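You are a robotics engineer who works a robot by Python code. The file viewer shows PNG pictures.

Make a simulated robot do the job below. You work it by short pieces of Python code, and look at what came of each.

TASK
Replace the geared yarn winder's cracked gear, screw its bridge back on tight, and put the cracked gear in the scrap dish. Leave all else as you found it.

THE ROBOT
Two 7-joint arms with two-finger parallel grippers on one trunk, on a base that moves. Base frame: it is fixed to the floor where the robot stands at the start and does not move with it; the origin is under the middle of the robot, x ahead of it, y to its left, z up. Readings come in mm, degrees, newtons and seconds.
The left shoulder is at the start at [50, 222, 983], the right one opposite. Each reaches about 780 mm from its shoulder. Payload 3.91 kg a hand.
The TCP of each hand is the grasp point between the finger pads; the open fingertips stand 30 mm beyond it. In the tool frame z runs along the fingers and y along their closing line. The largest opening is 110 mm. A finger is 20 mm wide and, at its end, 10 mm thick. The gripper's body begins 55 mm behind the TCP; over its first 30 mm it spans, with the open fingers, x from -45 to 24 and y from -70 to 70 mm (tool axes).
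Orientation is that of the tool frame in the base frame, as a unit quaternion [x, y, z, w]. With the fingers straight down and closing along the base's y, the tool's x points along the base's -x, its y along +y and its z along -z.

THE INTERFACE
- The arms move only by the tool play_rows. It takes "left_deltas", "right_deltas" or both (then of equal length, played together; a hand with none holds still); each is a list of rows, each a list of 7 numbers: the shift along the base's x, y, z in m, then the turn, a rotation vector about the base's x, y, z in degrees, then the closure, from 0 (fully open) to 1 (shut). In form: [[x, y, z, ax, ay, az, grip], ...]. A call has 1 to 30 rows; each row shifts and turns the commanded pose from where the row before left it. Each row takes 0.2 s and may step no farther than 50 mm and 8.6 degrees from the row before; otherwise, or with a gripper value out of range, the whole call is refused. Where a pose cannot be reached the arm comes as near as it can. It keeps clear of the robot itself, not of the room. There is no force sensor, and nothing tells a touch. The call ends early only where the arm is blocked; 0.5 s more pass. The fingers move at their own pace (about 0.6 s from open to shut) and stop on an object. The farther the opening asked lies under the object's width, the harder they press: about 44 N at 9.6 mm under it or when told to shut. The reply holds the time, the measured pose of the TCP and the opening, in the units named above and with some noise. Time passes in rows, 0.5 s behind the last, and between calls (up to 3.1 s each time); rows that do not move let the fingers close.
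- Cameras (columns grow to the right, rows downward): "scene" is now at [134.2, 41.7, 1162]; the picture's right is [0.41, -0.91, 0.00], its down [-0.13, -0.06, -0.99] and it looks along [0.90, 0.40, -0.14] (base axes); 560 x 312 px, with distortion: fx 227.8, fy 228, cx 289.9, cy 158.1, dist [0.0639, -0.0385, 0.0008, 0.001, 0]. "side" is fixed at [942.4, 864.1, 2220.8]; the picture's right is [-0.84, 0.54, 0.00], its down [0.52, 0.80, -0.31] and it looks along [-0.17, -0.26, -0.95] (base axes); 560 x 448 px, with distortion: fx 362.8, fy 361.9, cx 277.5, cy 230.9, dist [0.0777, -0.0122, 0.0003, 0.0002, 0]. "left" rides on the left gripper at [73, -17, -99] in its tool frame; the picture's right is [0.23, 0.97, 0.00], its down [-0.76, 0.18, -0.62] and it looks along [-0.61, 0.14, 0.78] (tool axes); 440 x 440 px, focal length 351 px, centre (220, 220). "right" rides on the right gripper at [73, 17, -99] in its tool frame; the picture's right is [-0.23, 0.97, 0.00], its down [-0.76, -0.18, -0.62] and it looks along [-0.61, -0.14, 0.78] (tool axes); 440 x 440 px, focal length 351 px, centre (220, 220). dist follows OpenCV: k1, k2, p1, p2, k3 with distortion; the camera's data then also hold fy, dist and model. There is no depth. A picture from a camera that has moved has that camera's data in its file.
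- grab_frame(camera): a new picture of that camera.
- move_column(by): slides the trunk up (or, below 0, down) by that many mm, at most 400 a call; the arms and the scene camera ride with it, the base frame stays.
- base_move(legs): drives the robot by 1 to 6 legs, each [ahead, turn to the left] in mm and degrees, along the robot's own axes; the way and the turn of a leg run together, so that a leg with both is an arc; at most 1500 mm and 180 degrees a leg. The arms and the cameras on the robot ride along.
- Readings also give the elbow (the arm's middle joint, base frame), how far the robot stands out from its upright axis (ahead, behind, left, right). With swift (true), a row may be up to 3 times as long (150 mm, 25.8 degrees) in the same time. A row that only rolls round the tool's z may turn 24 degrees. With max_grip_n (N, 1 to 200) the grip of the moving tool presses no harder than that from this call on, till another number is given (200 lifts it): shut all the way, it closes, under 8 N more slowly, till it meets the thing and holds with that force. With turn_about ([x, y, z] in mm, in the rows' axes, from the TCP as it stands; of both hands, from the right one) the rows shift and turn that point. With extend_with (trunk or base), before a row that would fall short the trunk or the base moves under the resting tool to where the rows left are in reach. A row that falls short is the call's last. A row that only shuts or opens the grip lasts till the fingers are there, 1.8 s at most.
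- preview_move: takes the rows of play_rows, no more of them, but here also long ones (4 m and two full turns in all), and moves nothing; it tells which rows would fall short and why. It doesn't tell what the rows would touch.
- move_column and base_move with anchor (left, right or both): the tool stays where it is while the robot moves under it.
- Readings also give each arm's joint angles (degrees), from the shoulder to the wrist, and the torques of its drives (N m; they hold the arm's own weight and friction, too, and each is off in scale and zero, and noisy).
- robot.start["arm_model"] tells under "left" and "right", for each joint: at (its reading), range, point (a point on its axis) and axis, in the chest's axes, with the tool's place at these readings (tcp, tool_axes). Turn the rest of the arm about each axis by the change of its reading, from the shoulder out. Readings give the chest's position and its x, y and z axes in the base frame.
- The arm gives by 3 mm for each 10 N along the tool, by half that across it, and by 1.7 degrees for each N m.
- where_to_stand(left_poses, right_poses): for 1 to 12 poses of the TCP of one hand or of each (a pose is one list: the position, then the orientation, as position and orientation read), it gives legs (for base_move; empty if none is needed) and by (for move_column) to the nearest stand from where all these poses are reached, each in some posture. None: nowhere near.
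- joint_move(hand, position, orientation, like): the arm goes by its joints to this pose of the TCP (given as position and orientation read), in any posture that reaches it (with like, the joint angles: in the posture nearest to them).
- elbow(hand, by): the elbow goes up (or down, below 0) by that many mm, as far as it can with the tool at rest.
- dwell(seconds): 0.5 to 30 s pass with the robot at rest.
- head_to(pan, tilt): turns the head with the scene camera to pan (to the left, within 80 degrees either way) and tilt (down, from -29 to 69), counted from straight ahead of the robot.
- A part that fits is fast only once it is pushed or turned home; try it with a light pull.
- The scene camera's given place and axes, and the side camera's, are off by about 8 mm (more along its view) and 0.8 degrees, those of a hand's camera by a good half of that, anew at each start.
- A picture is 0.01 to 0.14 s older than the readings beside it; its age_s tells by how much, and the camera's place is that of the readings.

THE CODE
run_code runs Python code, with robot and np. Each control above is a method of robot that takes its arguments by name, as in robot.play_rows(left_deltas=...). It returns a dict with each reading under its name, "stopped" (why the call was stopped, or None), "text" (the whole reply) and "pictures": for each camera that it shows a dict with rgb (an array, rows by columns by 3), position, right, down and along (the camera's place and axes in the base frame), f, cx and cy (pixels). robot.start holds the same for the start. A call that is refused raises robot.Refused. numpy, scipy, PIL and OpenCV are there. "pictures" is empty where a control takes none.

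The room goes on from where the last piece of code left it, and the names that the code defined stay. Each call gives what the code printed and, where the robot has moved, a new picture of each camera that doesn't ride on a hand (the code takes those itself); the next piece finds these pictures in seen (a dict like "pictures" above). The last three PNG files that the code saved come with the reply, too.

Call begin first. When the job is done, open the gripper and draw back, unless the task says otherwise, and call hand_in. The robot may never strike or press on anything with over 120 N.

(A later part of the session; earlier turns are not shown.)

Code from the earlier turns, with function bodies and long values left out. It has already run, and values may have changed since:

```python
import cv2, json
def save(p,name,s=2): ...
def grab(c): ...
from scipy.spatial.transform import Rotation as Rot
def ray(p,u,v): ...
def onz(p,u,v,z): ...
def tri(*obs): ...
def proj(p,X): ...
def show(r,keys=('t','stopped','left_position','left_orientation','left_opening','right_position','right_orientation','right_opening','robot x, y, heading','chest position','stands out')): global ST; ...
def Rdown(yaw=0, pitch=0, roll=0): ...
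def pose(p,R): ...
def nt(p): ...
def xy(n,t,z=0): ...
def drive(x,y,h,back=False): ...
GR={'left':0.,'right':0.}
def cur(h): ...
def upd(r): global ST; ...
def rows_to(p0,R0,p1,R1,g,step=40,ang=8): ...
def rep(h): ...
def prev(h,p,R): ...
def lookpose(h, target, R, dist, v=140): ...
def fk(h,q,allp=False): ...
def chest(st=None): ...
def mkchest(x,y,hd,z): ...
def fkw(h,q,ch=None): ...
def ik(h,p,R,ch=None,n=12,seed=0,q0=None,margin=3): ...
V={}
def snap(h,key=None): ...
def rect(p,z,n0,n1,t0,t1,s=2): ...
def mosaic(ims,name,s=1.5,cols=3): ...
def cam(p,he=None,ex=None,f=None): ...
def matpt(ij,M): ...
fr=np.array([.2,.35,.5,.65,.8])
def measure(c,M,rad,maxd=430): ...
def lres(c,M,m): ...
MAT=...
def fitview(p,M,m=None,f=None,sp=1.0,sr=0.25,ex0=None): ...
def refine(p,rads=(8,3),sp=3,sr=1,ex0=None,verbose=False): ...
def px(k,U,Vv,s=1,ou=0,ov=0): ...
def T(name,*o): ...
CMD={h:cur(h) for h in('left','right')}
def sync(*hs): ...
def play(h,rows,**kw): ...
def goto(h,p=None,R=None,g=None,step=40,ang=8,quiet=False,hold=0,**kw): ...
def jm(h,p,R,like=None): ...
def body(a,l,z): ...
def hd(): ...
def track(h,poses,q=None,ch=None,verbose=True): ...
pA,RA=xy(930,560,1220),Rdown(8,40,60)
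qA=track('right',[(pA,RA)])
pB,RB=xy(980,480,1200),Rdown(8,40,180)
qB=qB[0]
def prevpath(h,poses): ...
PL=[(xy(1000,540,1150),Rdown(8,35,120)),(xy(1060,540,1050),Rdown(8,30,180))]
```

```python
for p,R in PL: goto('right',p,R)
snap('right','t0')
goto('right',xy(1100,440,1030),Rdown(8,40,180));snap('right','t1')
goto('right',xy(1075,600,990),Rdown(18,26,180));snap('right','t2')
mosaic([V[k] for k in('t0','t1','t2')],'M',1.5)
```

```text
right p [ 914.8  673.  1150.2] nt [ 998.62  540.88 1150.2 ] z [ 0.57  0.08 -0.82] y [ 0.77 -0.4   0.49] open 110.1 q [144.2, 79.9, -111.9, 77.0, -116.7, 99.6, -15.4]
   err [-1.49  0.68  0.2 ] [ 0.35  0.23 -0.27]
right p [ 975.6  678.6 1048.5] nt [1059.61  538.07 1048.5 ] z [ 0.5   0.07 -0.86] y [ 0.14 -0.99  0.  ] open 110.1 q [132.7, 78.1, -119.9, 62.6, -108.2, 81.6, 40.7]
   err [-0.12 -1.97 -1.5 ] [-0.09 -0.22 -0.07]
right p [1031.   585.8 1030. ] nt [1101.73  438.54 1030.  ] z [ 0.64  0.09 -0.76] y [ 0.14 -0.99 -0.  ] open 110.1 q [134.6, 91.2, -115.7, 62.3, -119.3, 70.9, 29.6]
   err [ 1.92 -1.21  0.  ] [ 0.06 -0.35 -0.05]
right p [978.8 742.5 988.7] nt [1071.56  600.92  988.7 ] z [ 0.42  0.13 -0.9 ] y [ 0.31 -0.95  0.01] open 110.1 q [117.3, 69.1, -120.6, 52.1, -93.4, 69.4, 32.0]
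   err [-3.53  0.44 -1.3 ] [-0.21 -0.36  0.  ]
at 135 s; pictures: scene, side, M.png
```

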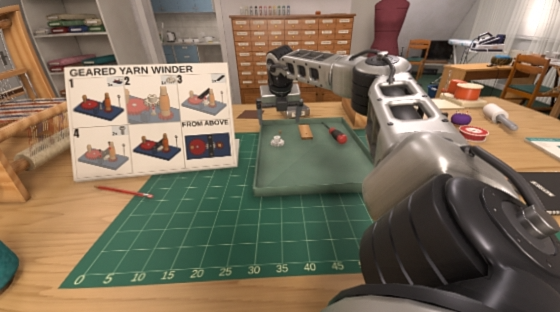

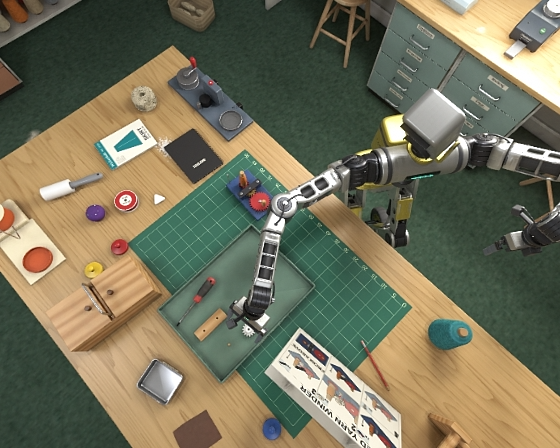

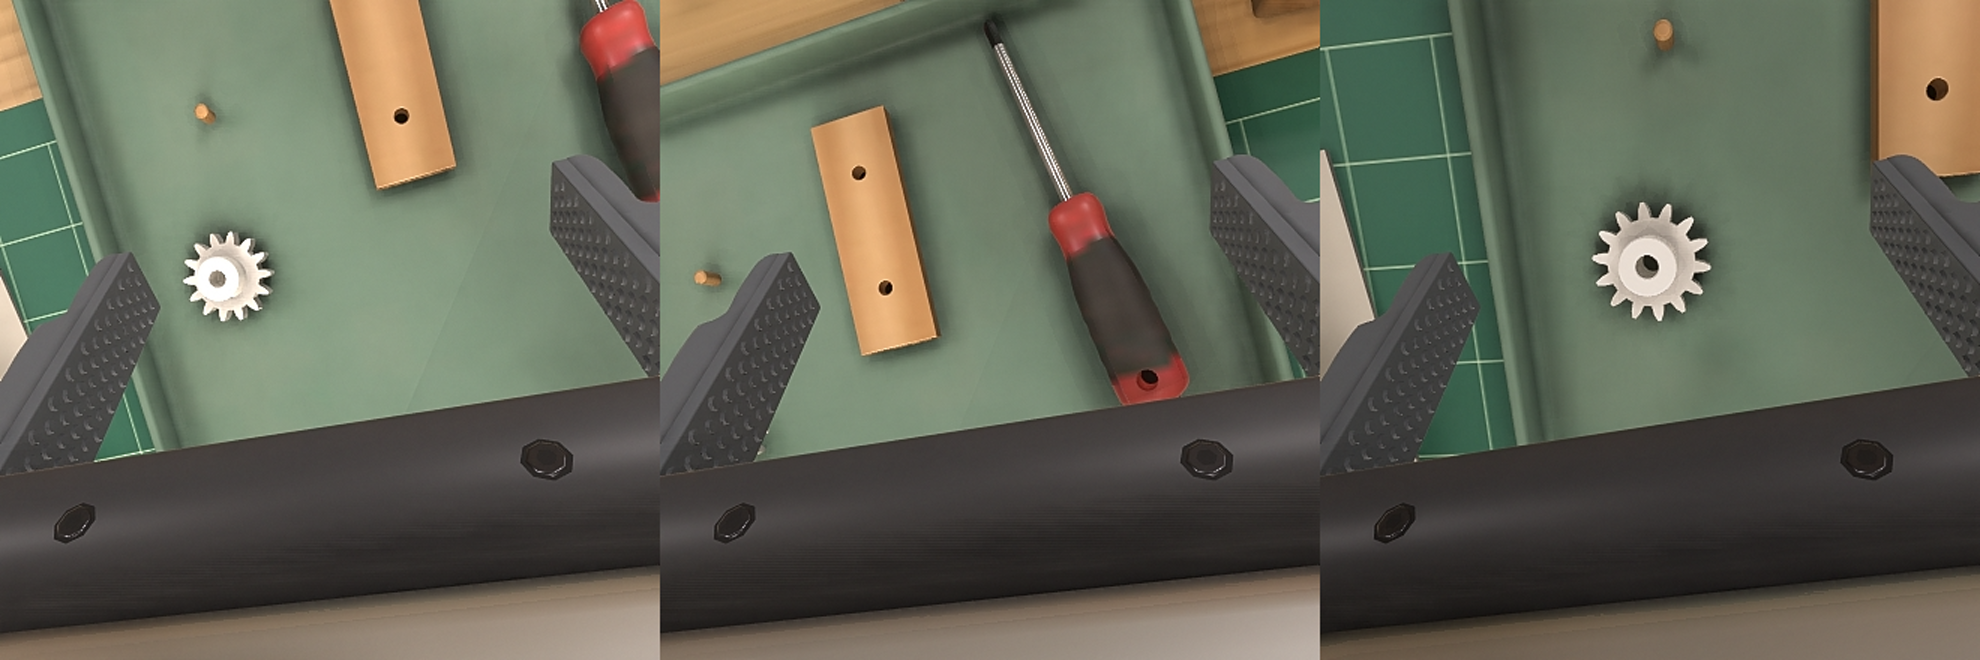

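```python
gt=T('geartop',px('t0',218,279,1.5),px('t2',1647,266,1.5,1320))
T('peg',px('t0',202,111,1.5),px('t1',702,278,1.5,660),px('t2',1663,28,1.5,1320))
T('hole',px('t0',401,116,1.5),px('t1',885,288,1.5,660),px('t2',1937,89,1.5,1320))
T('blockcorner',px('t0',377,189,1.5),px('t1',862,355,1.5,660))
goto('right',xy(1040,560,1040),Rdown(18,30,180),quiet=True)
goto('right',xy(1070,385,1010),Rdown(22,40,180));snap('right','t3')
for k in('t0','t1','t2','t3'):
    print(k,len(measure(cam(V[k]),MAT,4)))
save(V['t3'],'R',3);save(V['t2']['rgb'][100:260,140:300],'R2',6)
```

```text
geartop [977.28 753.45 908.74] nt [1071.56  611.98  908.74] [0.27 0.27]
peg [1061.78  759.11  895.06] nt [1156.04  605.97  895.06] [0.69 1.83 1.14]
hole [1051.91  658.57  895.11] nt [1132.44  507.74  895.11] [0.81 1.1  0.43]
blockcorner [1018.17  671.86  892.72] nt [1100.85  525.54  892.72] [0.6 0.6]
right p [1004.7  525.8 1008.6] nt [1067.43  382.72 1008.6 ] z [ 0.6   0.24 -0.77] y [ 0.38 -0.93  0.  ] open 110.1 q [141.8, 106.9, -108.5, 70.8, -119.1, 74.6, 5.5]
   err [-2.23 -2.61 -1.4 ] [-0.12 -0.07  0.28]
t0 0
t1 0
t2 0
t3 0
at 137 s; pictures: scene, side, R.png, R2.png
```

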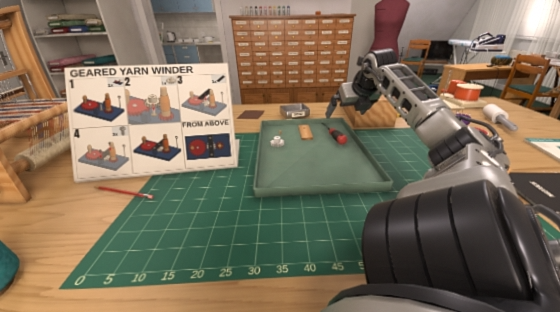

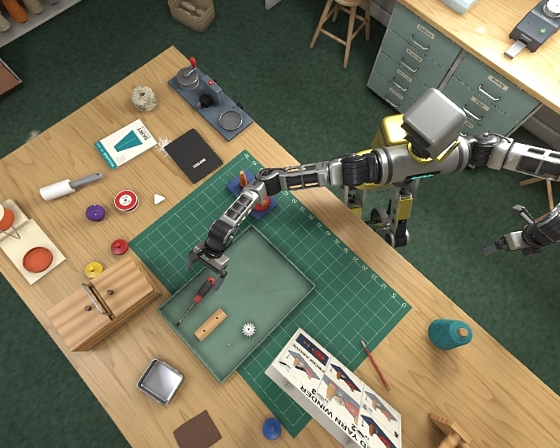

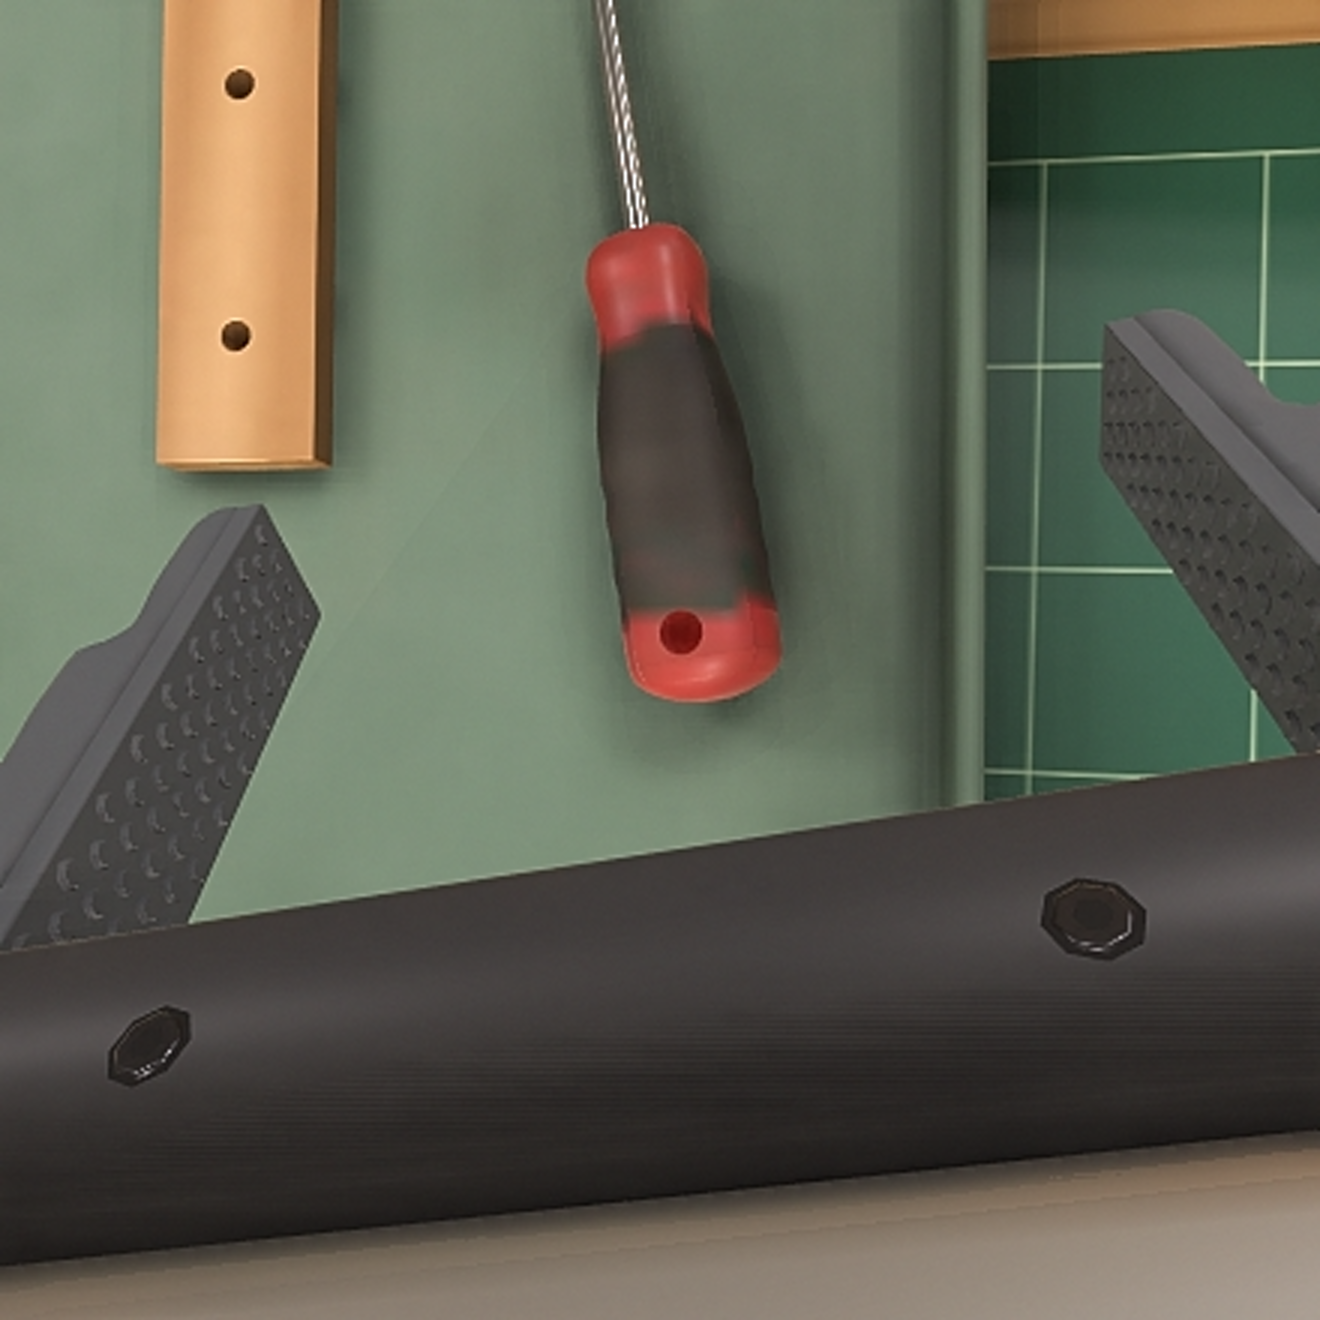

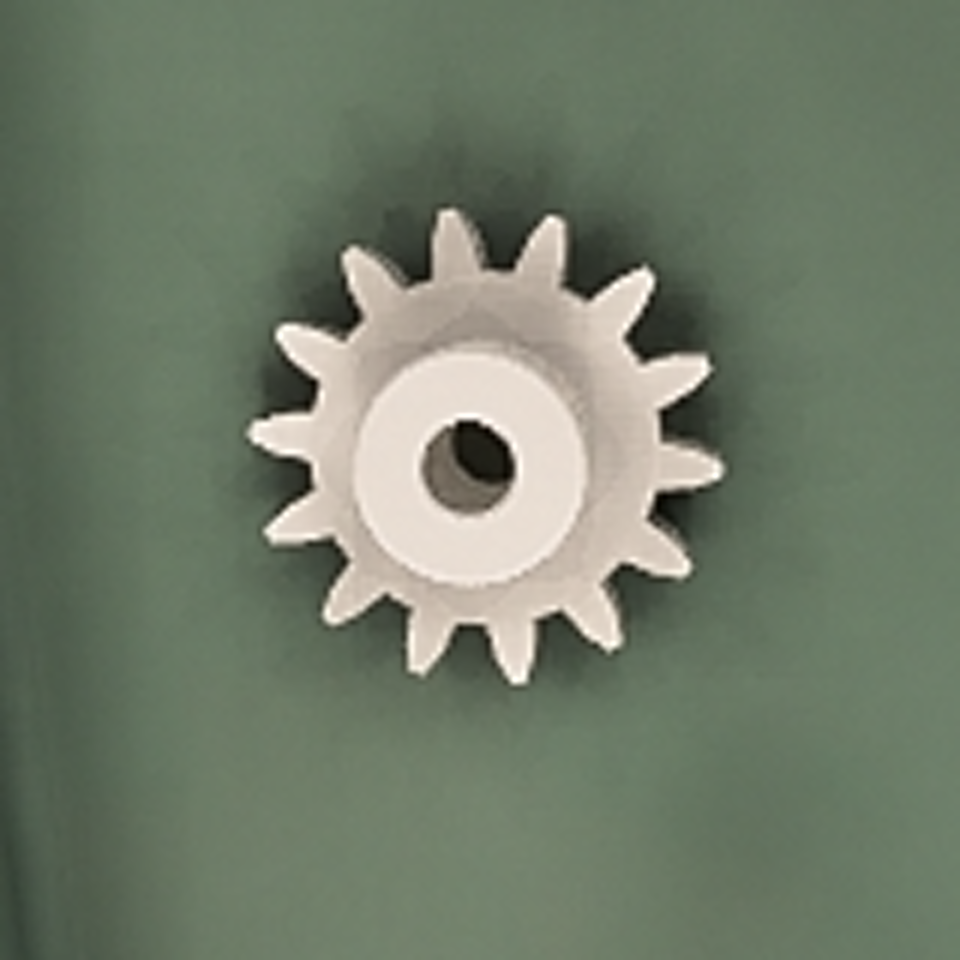

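```python
G=np.array([(i,j+f,0,.1) for i in range(0,13) for j in range(0,18) for f in fr]+[(i+f,j,.1,0) for i in range(0,12) for j in range(0,19) for f in fr])
# nominal camera in tool frame, from the pictures' data
NOM={}
for h in('left','right'):
    ps=[];Rs=[]
    for k,p in V.items():
        if p.get('hand')==h:
            A=np.stack([p['right'],p['down'],p['along']],1);ps.append(p['tR'].inv().apply(np.array(p['position'])-p['tp']));Rs.append(p['tR'].inv()*Rot.from_matrix(A))
    NOM[h]=(np.mean(ps,0),Rot.concatenate(Rs).mean());print(h,NOM[h][0],np.std(ps,0),NOM[h][1].as_matrix().T.round(4).tolist())
def toolcam(h,rgb=None):
    A=NOM[h][1].as_matrix();return cam(dict(hand=h,rgb=rgb,position=NOM[h][0],right=A[:,0],down=A[:,1],along=A[:,2],cx=220.,cy=220.))
def toolpose(p):
    c=cam(p);tc=toolcam(p['hand']);A=np.stack([c['right'],c['down'],c['along']],1);B=np.stack([tc['right'],tc['down'],tc['along']],1)
    Rm=A@B.T;return c['position']-Rm@tc['position'],Rot.from_matrix(Rm)
def draw(c,pts,s=3,lines=(),col=(0,255,255),im=None,r=3):
    if im is None: im=cv2.resize(np.ascontiguousarray(c['rgb']),None,fx=s,fy=s,interpolation=cv2.INTER_CUBIC)
    f=lambda X:tuple(int(round(v*16)) for v in((proj(c,X)+.5)*s-.5))
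    for X in pts: cv2.circle(im,f(X),r*16,col,1,cv2.LINE_AA,4)
    for ln in lines:
        for a,b in zip(ln[:-1],ln[1:]): cv2.line(im,f(a),f(b),col,1,cv2.LINE_AA,4)
    return im
ims=[]
for h,k in(('right','t3'),('left','l5')):
    tc=toolcam(h,V[k]['rgb']);ims.append(draw(tc,[],2,[np.array([[10,y,-30],[10,y,30],[-10,y,30],[-10,y,-30.]]) for y in(-55,55)]))
save(np.hstack(ims),'M',1)
for k in('t0','t1','t2','t3'):
    refine(V[k],sp=1.5,sr=.3);print(k,V[k].get('nres'),toolpose(V[k])[0]-V[k]['tp'],(toolpose(V[k])[1]*V[k]['tR'].inv()).as_rotvec(degrees=True))
```

```text
left [ 73.68 -17.34 -99.04] [1.06 1.77 0.79] [[0.2287, 0.9735, -0.0006], [-0.7614, 0.1785, -0.6232], [-0.6066, 0.143, 0.7821]]
right [ 72.99  16.79 -98.53] [0.74 1.27 0.75] [[-0.2272, 0.9738, -0.0002], [-0.7617, -0.1778, -0.6231], [-0.6068, -0.1414, 0.7821]]
t0 (21, 0.03) [-0.9   4.88  0.09] [0.46 0.58 0.29]
few grid points 3
t1 None [-0.11 -1.64 -1.08] [-0.11  0.05 -0.02]
t2 (37, 0.07) [-1.6   3.59 -2.59] [1.5  1.27 0.55]
t3 (36, 0.07) [ 0.27  7.18 -0.04] [-0.06  0.69 -0.08]
at 137 s; pictures: M.png
```

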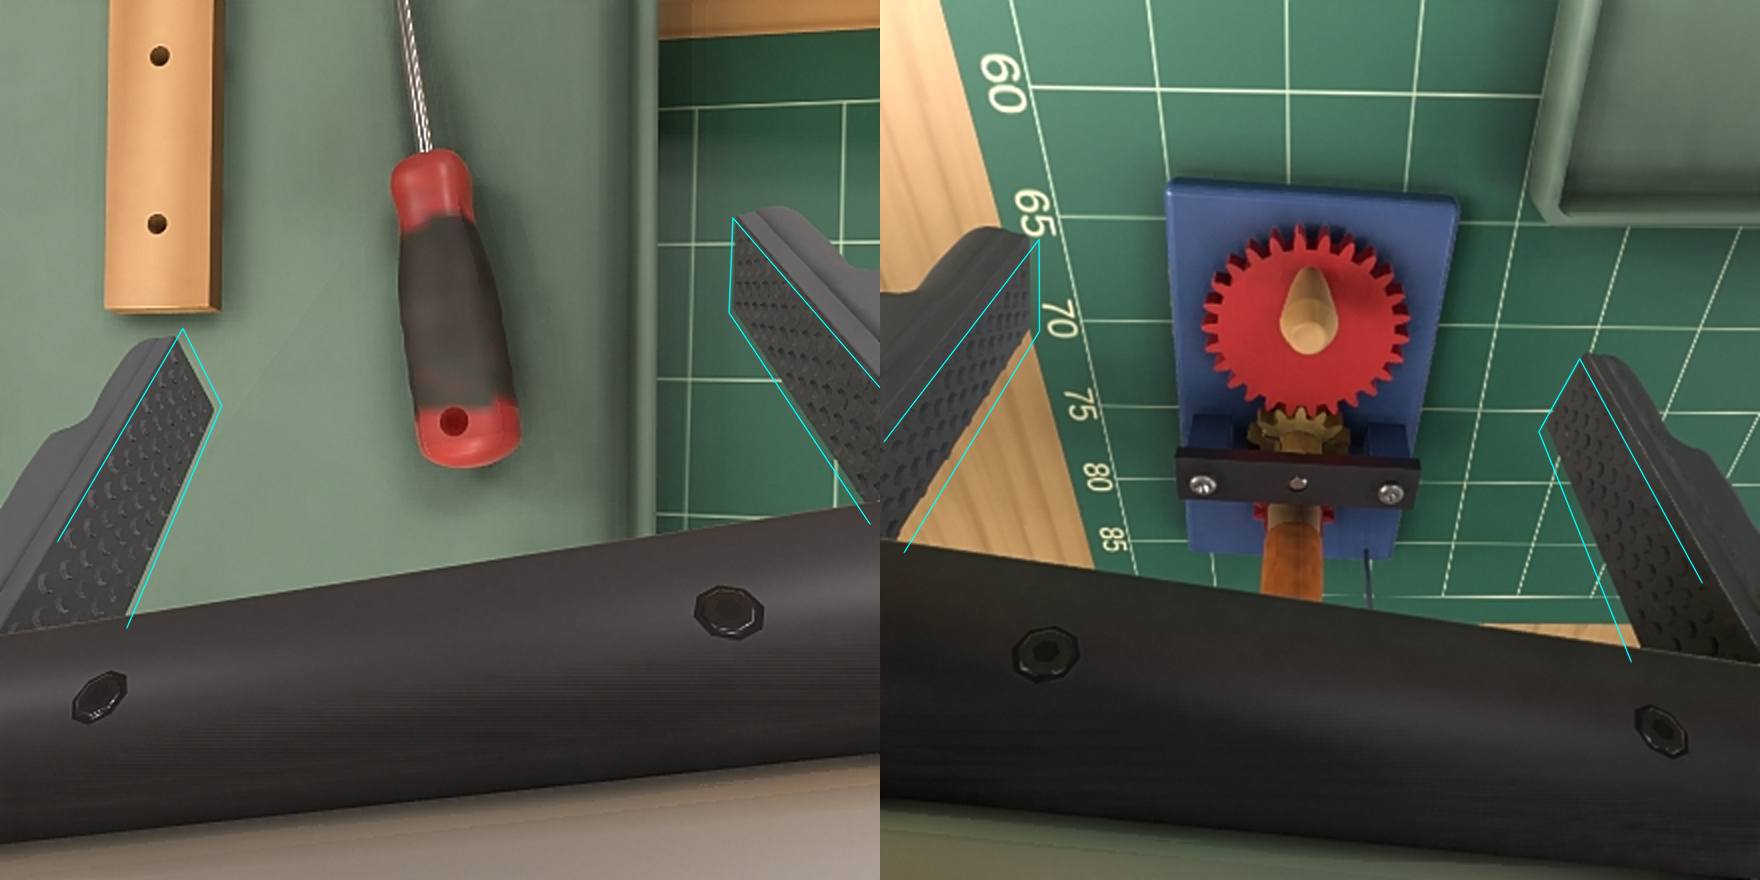

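```python
for k in('t0','t1','t2','t3'): V[k].pop('ex',None)
T('sdhole',px('t1',1148,379,1.5,660),px('t3',682,634,3))
sd_front=T('sdneck',px('t1',1066,196,1.5,660),px('t3',639,228,3))
T('hole',px('t1',885,288,1.5,660),px('t3',235,336,3))
print('tip',nt(onz(*px('t1',990,16,1.5,660),897)),'butt',nt(onz(*px('t3',706,700,3),898)),'neck',nt(onz(*px('t3',639,228,3),898)))
SD0=dict(tip=onz(*px('t1',990,16,1.5,660),897),butt=onz(*px('t3',706,700,3),898))
def op(w): return float(np.clip(1-w/110,0,1))
def tipto(h,tip,R,**kw): return goto(h,np.array(tip)-R.apply([0,0,30]),R,**kw)
Rg=Rdown(18,24,180);fw=np.array([np.cos(np.radians(18)),np.sin(np.radians(18)),0])
goto('right',xy(1040,540,1020),Rdown(18,30,180),quiet=True)
tipto('right',gt+4*fw+[0,0,25],Rg,g=op(50),hold=2);snap('right','t4')
gt2=T('geartop',px('t0',218,279,1.5),px('t2',1647,266,1.5,1320))
def circ(c,r,n=36): return np.array(c)+r*np.stack([np.cos(np.linspace(0,2*np.pi,n)),np.sin(np.linspace(0,2*np.pi,n)),np.zeros(n)],1)
save(draw(cam(V['t4']),[gt],3,[circ(gt,11),circ(gt-[0,0,13],24)]),'R',1)
```

```text
sdhole [1003.86  536.65  922.59] nt [1068.09  393.59  922.59] [1.89 1.89]
sdneck [1087.76  567.89  904.3 ] nt [1155.49  412.99  904.3 ] [1.34 1.34]
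hole [1048.49  655.83  902.98] nt [1128.68  505.5   902.98] [1.59 1.59]
tip [1253.25  433.43  897.  ] butt [1053.19  390.87  898.  ] neck [1156.92  414.85  898.  ]
right p [968.1 749.3 960.4] nt [1061.9   609.13  960.4 ] z [ 0.39  0.12 -0.91] y [ 0.31 -0.95  0.01] open 49.9 q [113.7, 68.6, -121.3, 53.1, -91.3, 67.6, 34.2]
   err [-1.38 -1.61 -0.75] [-0.34 -0.24 -0.2 ]
geartop [977.28 753.45 908.74] nt [1071.56  611.98  908.74] [0.27 0.27]
at 140 s; pictures: scene, side, R.png
```

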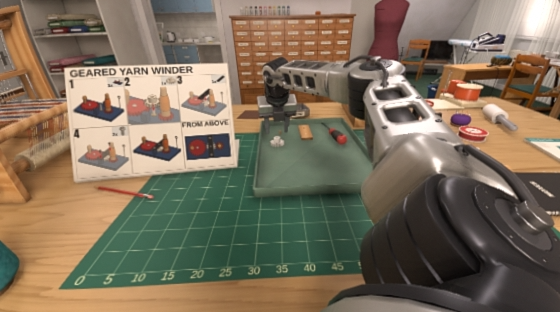

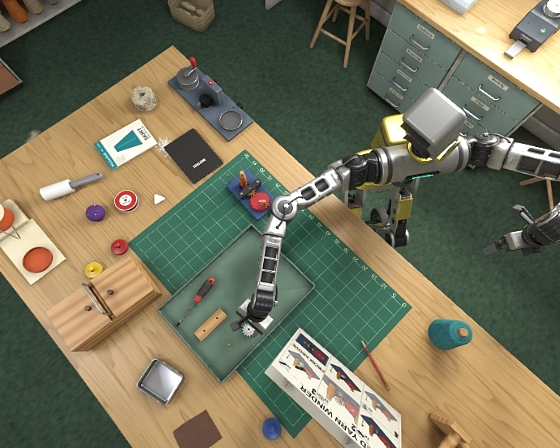

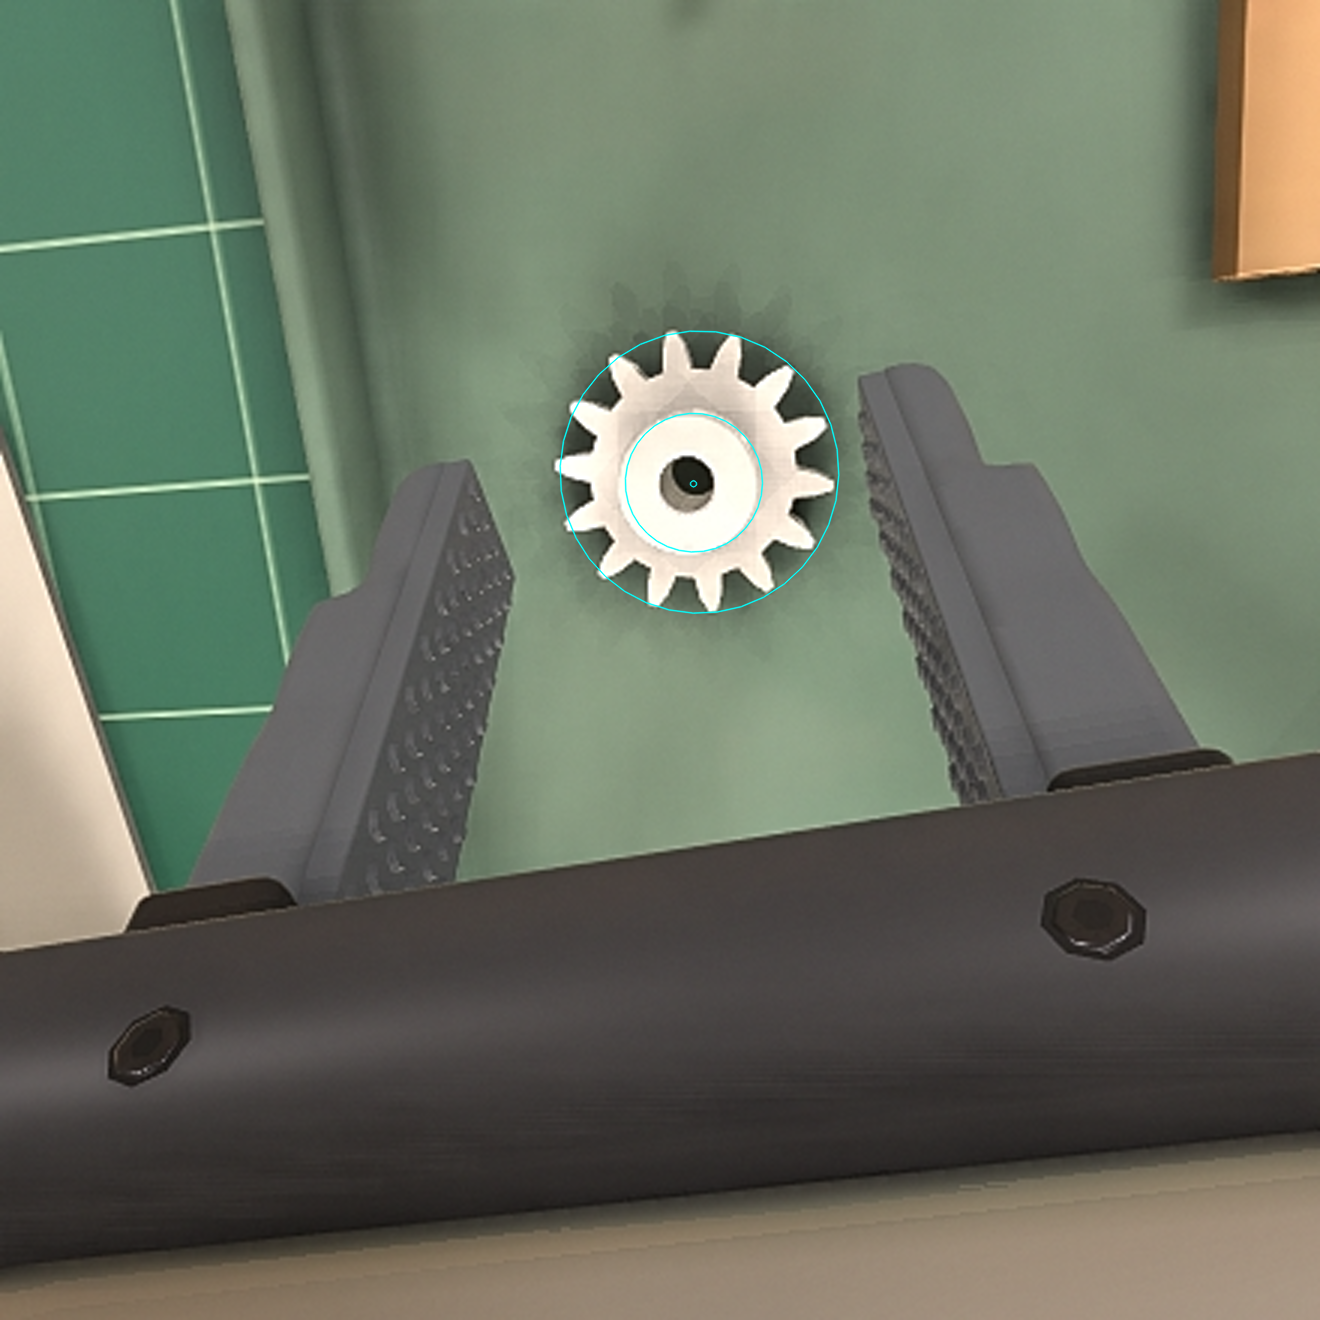

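```python
gt=onz(*px('t4',687,484,3),908.7);print(nt(gt))
tipto('right',gt+4*fw+[0,0,-5.5],Rg,step=10,hold=1);snap('right','t5')
play('right',[[0,0,0,0,0,0,1.]]*3,max_grip_n=18);rep('right');snap('right','t6')
mosaic([V['t5'],V['t6']],'M',2,2)
```

```text
[1071.46  612.95  908.7 ]
right p [967.4 753.5 930.9] nt [1061.78  613.39  930.9 ] z [ 0.39  0.12 -0.91] y [ 0.31 -0.95  0.01] open 49.9 q [109.5, 68.9, -121.4, 53.9, -90.8, 63.5, 35.8]
   err [-1.85  1.64  0.29] [-0.32 -0.35 -0.2 ]
right p [967.4 753.4 931. ] nt [1061.77  613.29  931.  ] z [ 0.39  0.12 -0.91] y [ 0.31 -0.95  0.01] open 20.9 q [109.5, 68.9, -121.4, 54.0, -90.8, 63.5, 35.8]
at 143 s; pictures: scene, side, M.png
```

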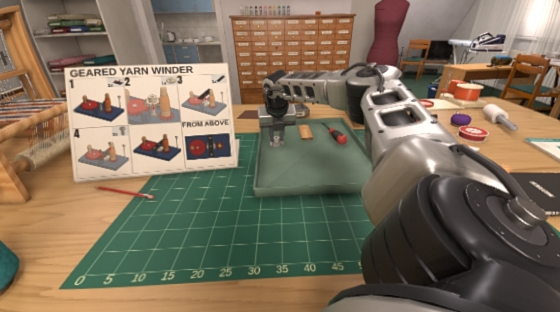

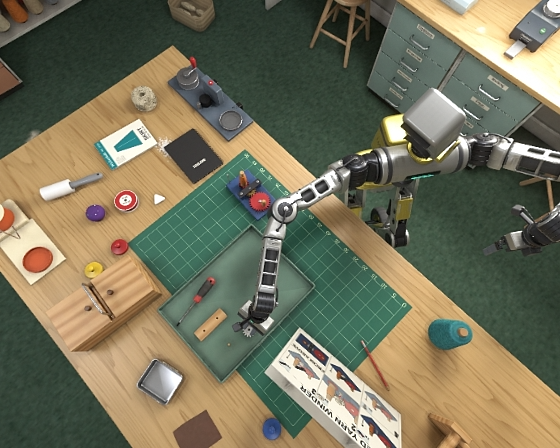

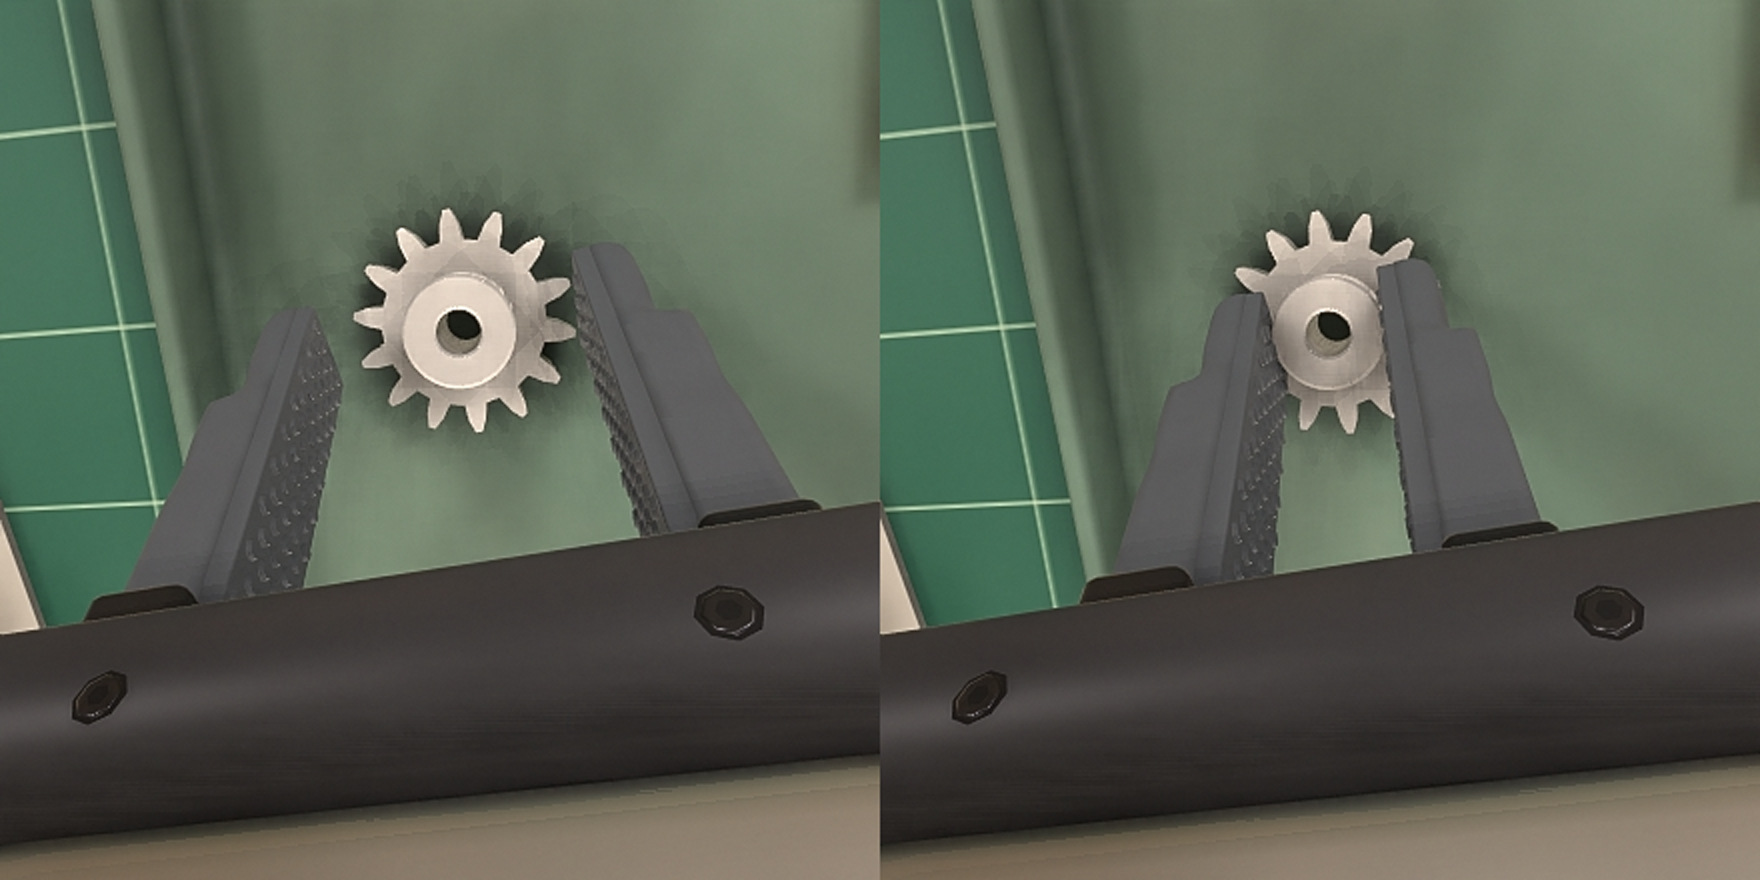

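```python
p0=CMD['right'][0].copy()
goto('right',p0+[0,0,60],step=15);snap('right','t7');save(V['t7'],'R',1.5)
for yw in(40,60,80):
    Rp=Rdown(yw,24,180);pp=xy(735,600,905)-Rp.apply([0,0,30])
    PL=[(xy(900,590,1010),Rdown(30,24,180)),(pp+[0,0,70],Rp),(pp,Rp)]
    prevpath('right',PL);track('right',PL)
```

```text
right p [968.6 751.8 990.5] nt [1062.74  611.54  990.5 ] z [ 0.39  0.12 -0.91] y [ 0.31 -0.95  0.01] open 20.9 q [116.0, 67.6, -118.8, 51.4, -92.7, 72.0, 32.6]
   err [-0.65 -0.06 -0.11] [-0.32 -0.35 -0.2 ]
5 right hand would fall short: row 5 (row 5: joint 4 at its end (1 is at the shoulder); short by 23.0 mm and 0.0 degrees; the last pose is in reach with the trunk moved by -50.0 mm; with extend_with the robot looks for a place from which the rows are in reach)
[ 900.  590. 1010.] [ 146.   95. -126.  105. -107.   93.   45.] elbow [ 722.  311. 1085.]
no ik [ 724.66  593.52 1002.41]
5 every row is in reach
[ 900.  590. 1010.] [ 146.   95. -126.  105. -107.   93.   45.] elbow [ 722.  311. 1085.]
[ 728.  590. 1002.] [ 151.  110. -120.  140.  -96.  104.   39.] elbow [ 693.  286. 1022.]
no ik [727.5  590.37 932.41]
5 every row is in reach
[ 900.  590. 1010.] [ 146.   95. -126.  105. -107.   93.   45.] elbow [ 722.  311. 1085.]
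[ 731.  588. 1002.] [ 149.  113. -117.  135.  -90.  101.   14.] elbow [ 684.  279. 1011.]
[731. 588. 932.] [ 136.  119. -121.  137. -101.   88.   10.] elbow [ 653.  251. 1001.]
at 144 s; pictures: scene, side, R.png
```

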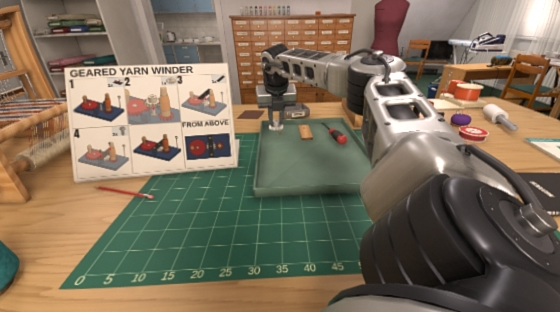

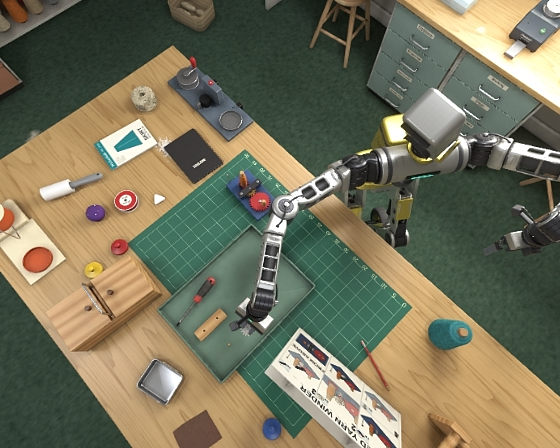

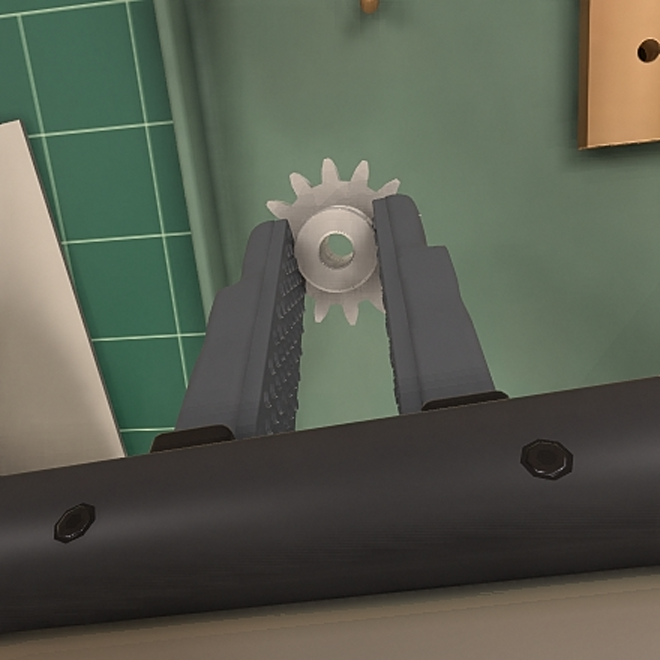

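```python
Rp=Rdown(30,24,180);pp=xy(870,540,p0[2])-Rp.apply([0,0,30])*[1,1,0]
track('right',[(pp+[0,0,60],Rp),(pp,Rp)])
upd(robot.move_column(by=50));sync()
print(ST['chest position']);track('right',[(pp+[0,0,60],Rp),(pp,Rp)])
prevpath('right',[(pp+[0,0,60],Rp),(pp,Rp)])
```

```text
[859. 535. 991.] [ 133.  109. -109.  119. -109.   99.   44.] elbow [ 683.  266. 1042.]
[859. 535. 931.] [ 121.  112. -111.  120. -113.   86.   46.] elbow [ 669.  250. 1045.]
[171.4, 559.7, 1145.6]
[859. 535. 991.] [ 132.  113. -116.  120. -114.   92.   44.] elbow [ 671.  259. 1073.]
[859. 535. 931.] [ 121.  113. -120.  119. -118.   78.   47.] elbow [ 662.  247. 1085.]
3 every row is in reach
at 146 s; pictures: scene, side
```

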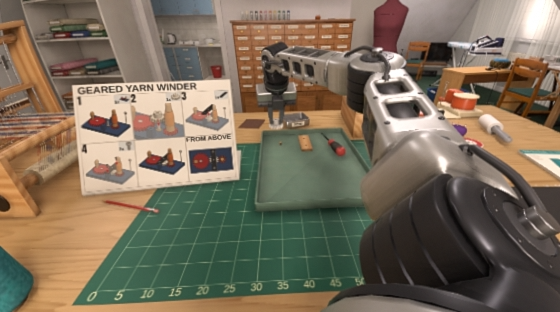

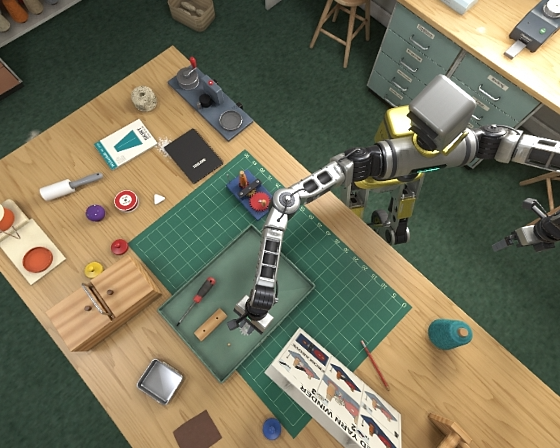

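```python
goto('right',xy(960,570,1000),Rdown(24,24,180));print(nt(ST['right_elbow']))
goto('right',pp+[0,0,50],Rp);print(nt(ST['right_elbow']))
goto('right',pp+[0,0,8],Rp,step=15);print(nt(ST['right_elbow']))
snap('right','u0');save(V['u0'],'R',1.5)
```

```text
right p [ 872.8  698.4 1002. ] nt [ 960.51  571.81 1002.  ] z [ 0.37  0.17 -0.91] y [ 0.41 -0.91 -0.01] open 20.9 q [127.0, 93.0, -119.7, 92.4, -107.5, 79.4, 43.4]
   err [0.25 1.86 2.  ] [0.48 0.26 0.18]
[ 720.6   313.33 1139.9 ]
right p [774.3 649.9 982.6] nt [856.28 537.31 982.6 ] z [ 0.34  0.21 -0.92] y [ 0.5  -0.86 -0.01] open 20.9 q [126.7, 112.2, -114.5, 120.2, -113.4, 88.2, 45.1]
   err [-2.66  1.55  1.99] [0.22 0.39 0.28]
[ 668.16  254.78 1080.  ]
right p [774.6 647.8 939.9] nt [856.29 535.19 939.9 ] z [ 0.35  0.21 -0.91] y [ 0.5  -0.86 -0.01] open 20.9 q [124.3, 113.9, -120.5, 119.8, -117.5, 80.7, 46.0]
   err [-2.36 -0.55  1.29] [0.27 0.29 0.17]
[ 660.1   249.84 1079.9 ]
at 149 s; pictures: scene, side, R.png
```

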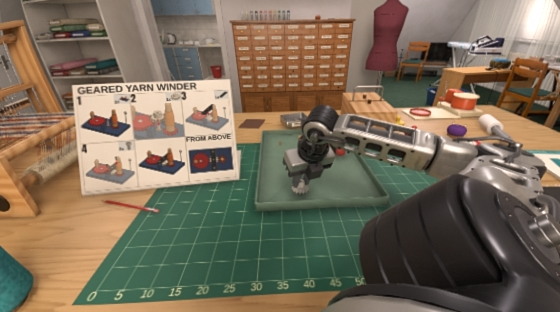

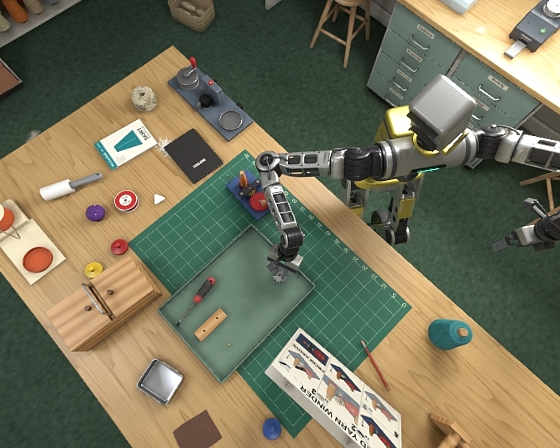

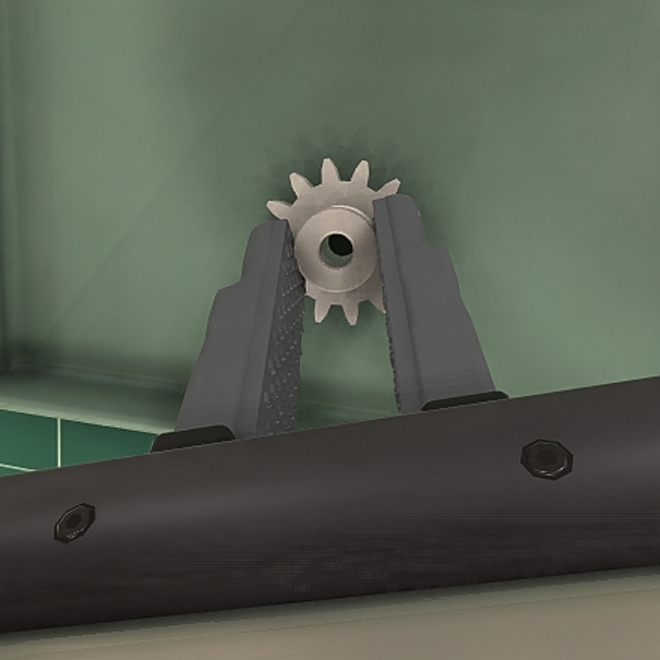

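```python
goto('right',pp+[0,0,-1.5],Rp,step=3,hold=1);snap('right','u1')
play('right',[[0,0,0,0,0,0,op(50)]]*3)
goto('right',pp+[0,0,60],step=20,quiet=True);snap('right','u2')
goto('right',xy(1000,480,1020),Rdown(22,35,180),quiet=True)
upd(robot.move_column(by=-30));sync()
d=SD0['tip']-SD0['butt'];d[2]=0;d/=np.linalg.norm(d);yaw_sd=np.degrees(np.arctan2(d[1],d[0]));print(yaw_sd)
Rs=Rdown(yaw_sd,40,180)
ts=SD0['butt']+d*55;ts[2]=892
prevpath('right',[(ts+[0,0,60]-Rs.apply([0,0,30]),Rs),(ts-Rs.apply([0,0,30]),Rs)])
track('right',[(ts+[0,0,60]-Rs.apply([0,0,30]),Rs),(ts-Rs.apply([0,0,30]),Rs)])
mosaic([V['u1'],V['u2']],'M',1.5,2)
```

```text
right p [776.3 647.8 930.4] nt [857.97 534.95 930.4 ] z [ 0.35  0.21 -0.91] y [ 0.5  -0.87 -0.01] open 20.9 q [123.6, 113.8, -121.7, 119.3, -118.5, 78.9, 46.5]
   err [-0.66 -0.55  1.29] [0.32 0.19 0.06]
19.9103157673318
2 every row is in reach
[1088.  398.  975.] [ 118.  103. -107.   67. -108.   57.   14.] elbow [ 698.  276. 1092.]
[1088.  398.  915.] [ 107.  102. -113.   65. -101.   43.   17.] elbow [ 699.  277. 1099.]
at 154 s; pictures: scene, side, M.png
```

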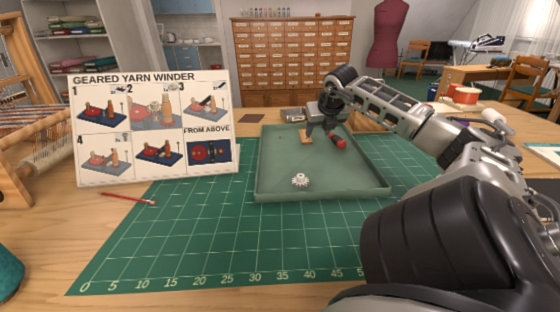

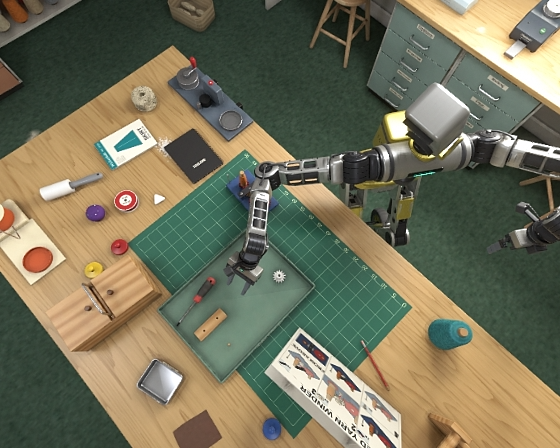

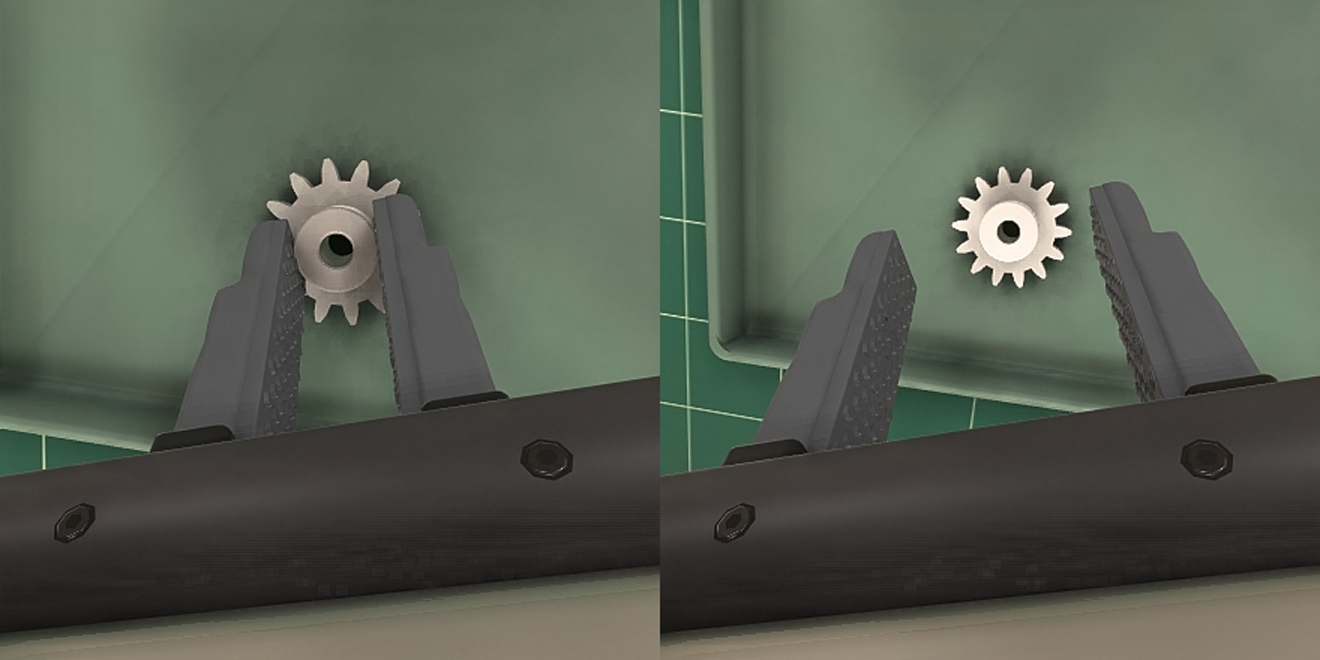

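```python
tipto('right',ts+[0,0,70],Rs,g=op(56),quiet=True)
tipto('right',ts+[0,0,32],Rs,step=15,hold=1);snap('right','t8')
save(draw(cam(V['t8']),[SD0['butt'],ts],3,[[SD0['butt'],SD0['tip']]]),'R',1)
```

```text
right p [1022.2  545.6  943.5] nt [1087.49  399.93  943.5 ] z [ 0.61  0.22 -0.76] y [ 0.34 -0.94 -0.  ] open 56.3 q [133.0, 104.7, -122.6, 65.8, -111.5, 55.0, 13.2]
   err [-0.86  1.52 -3.48] [ 0.19 -0.26  0.25]
at 157 s; pictures: scene, side, R.png
```

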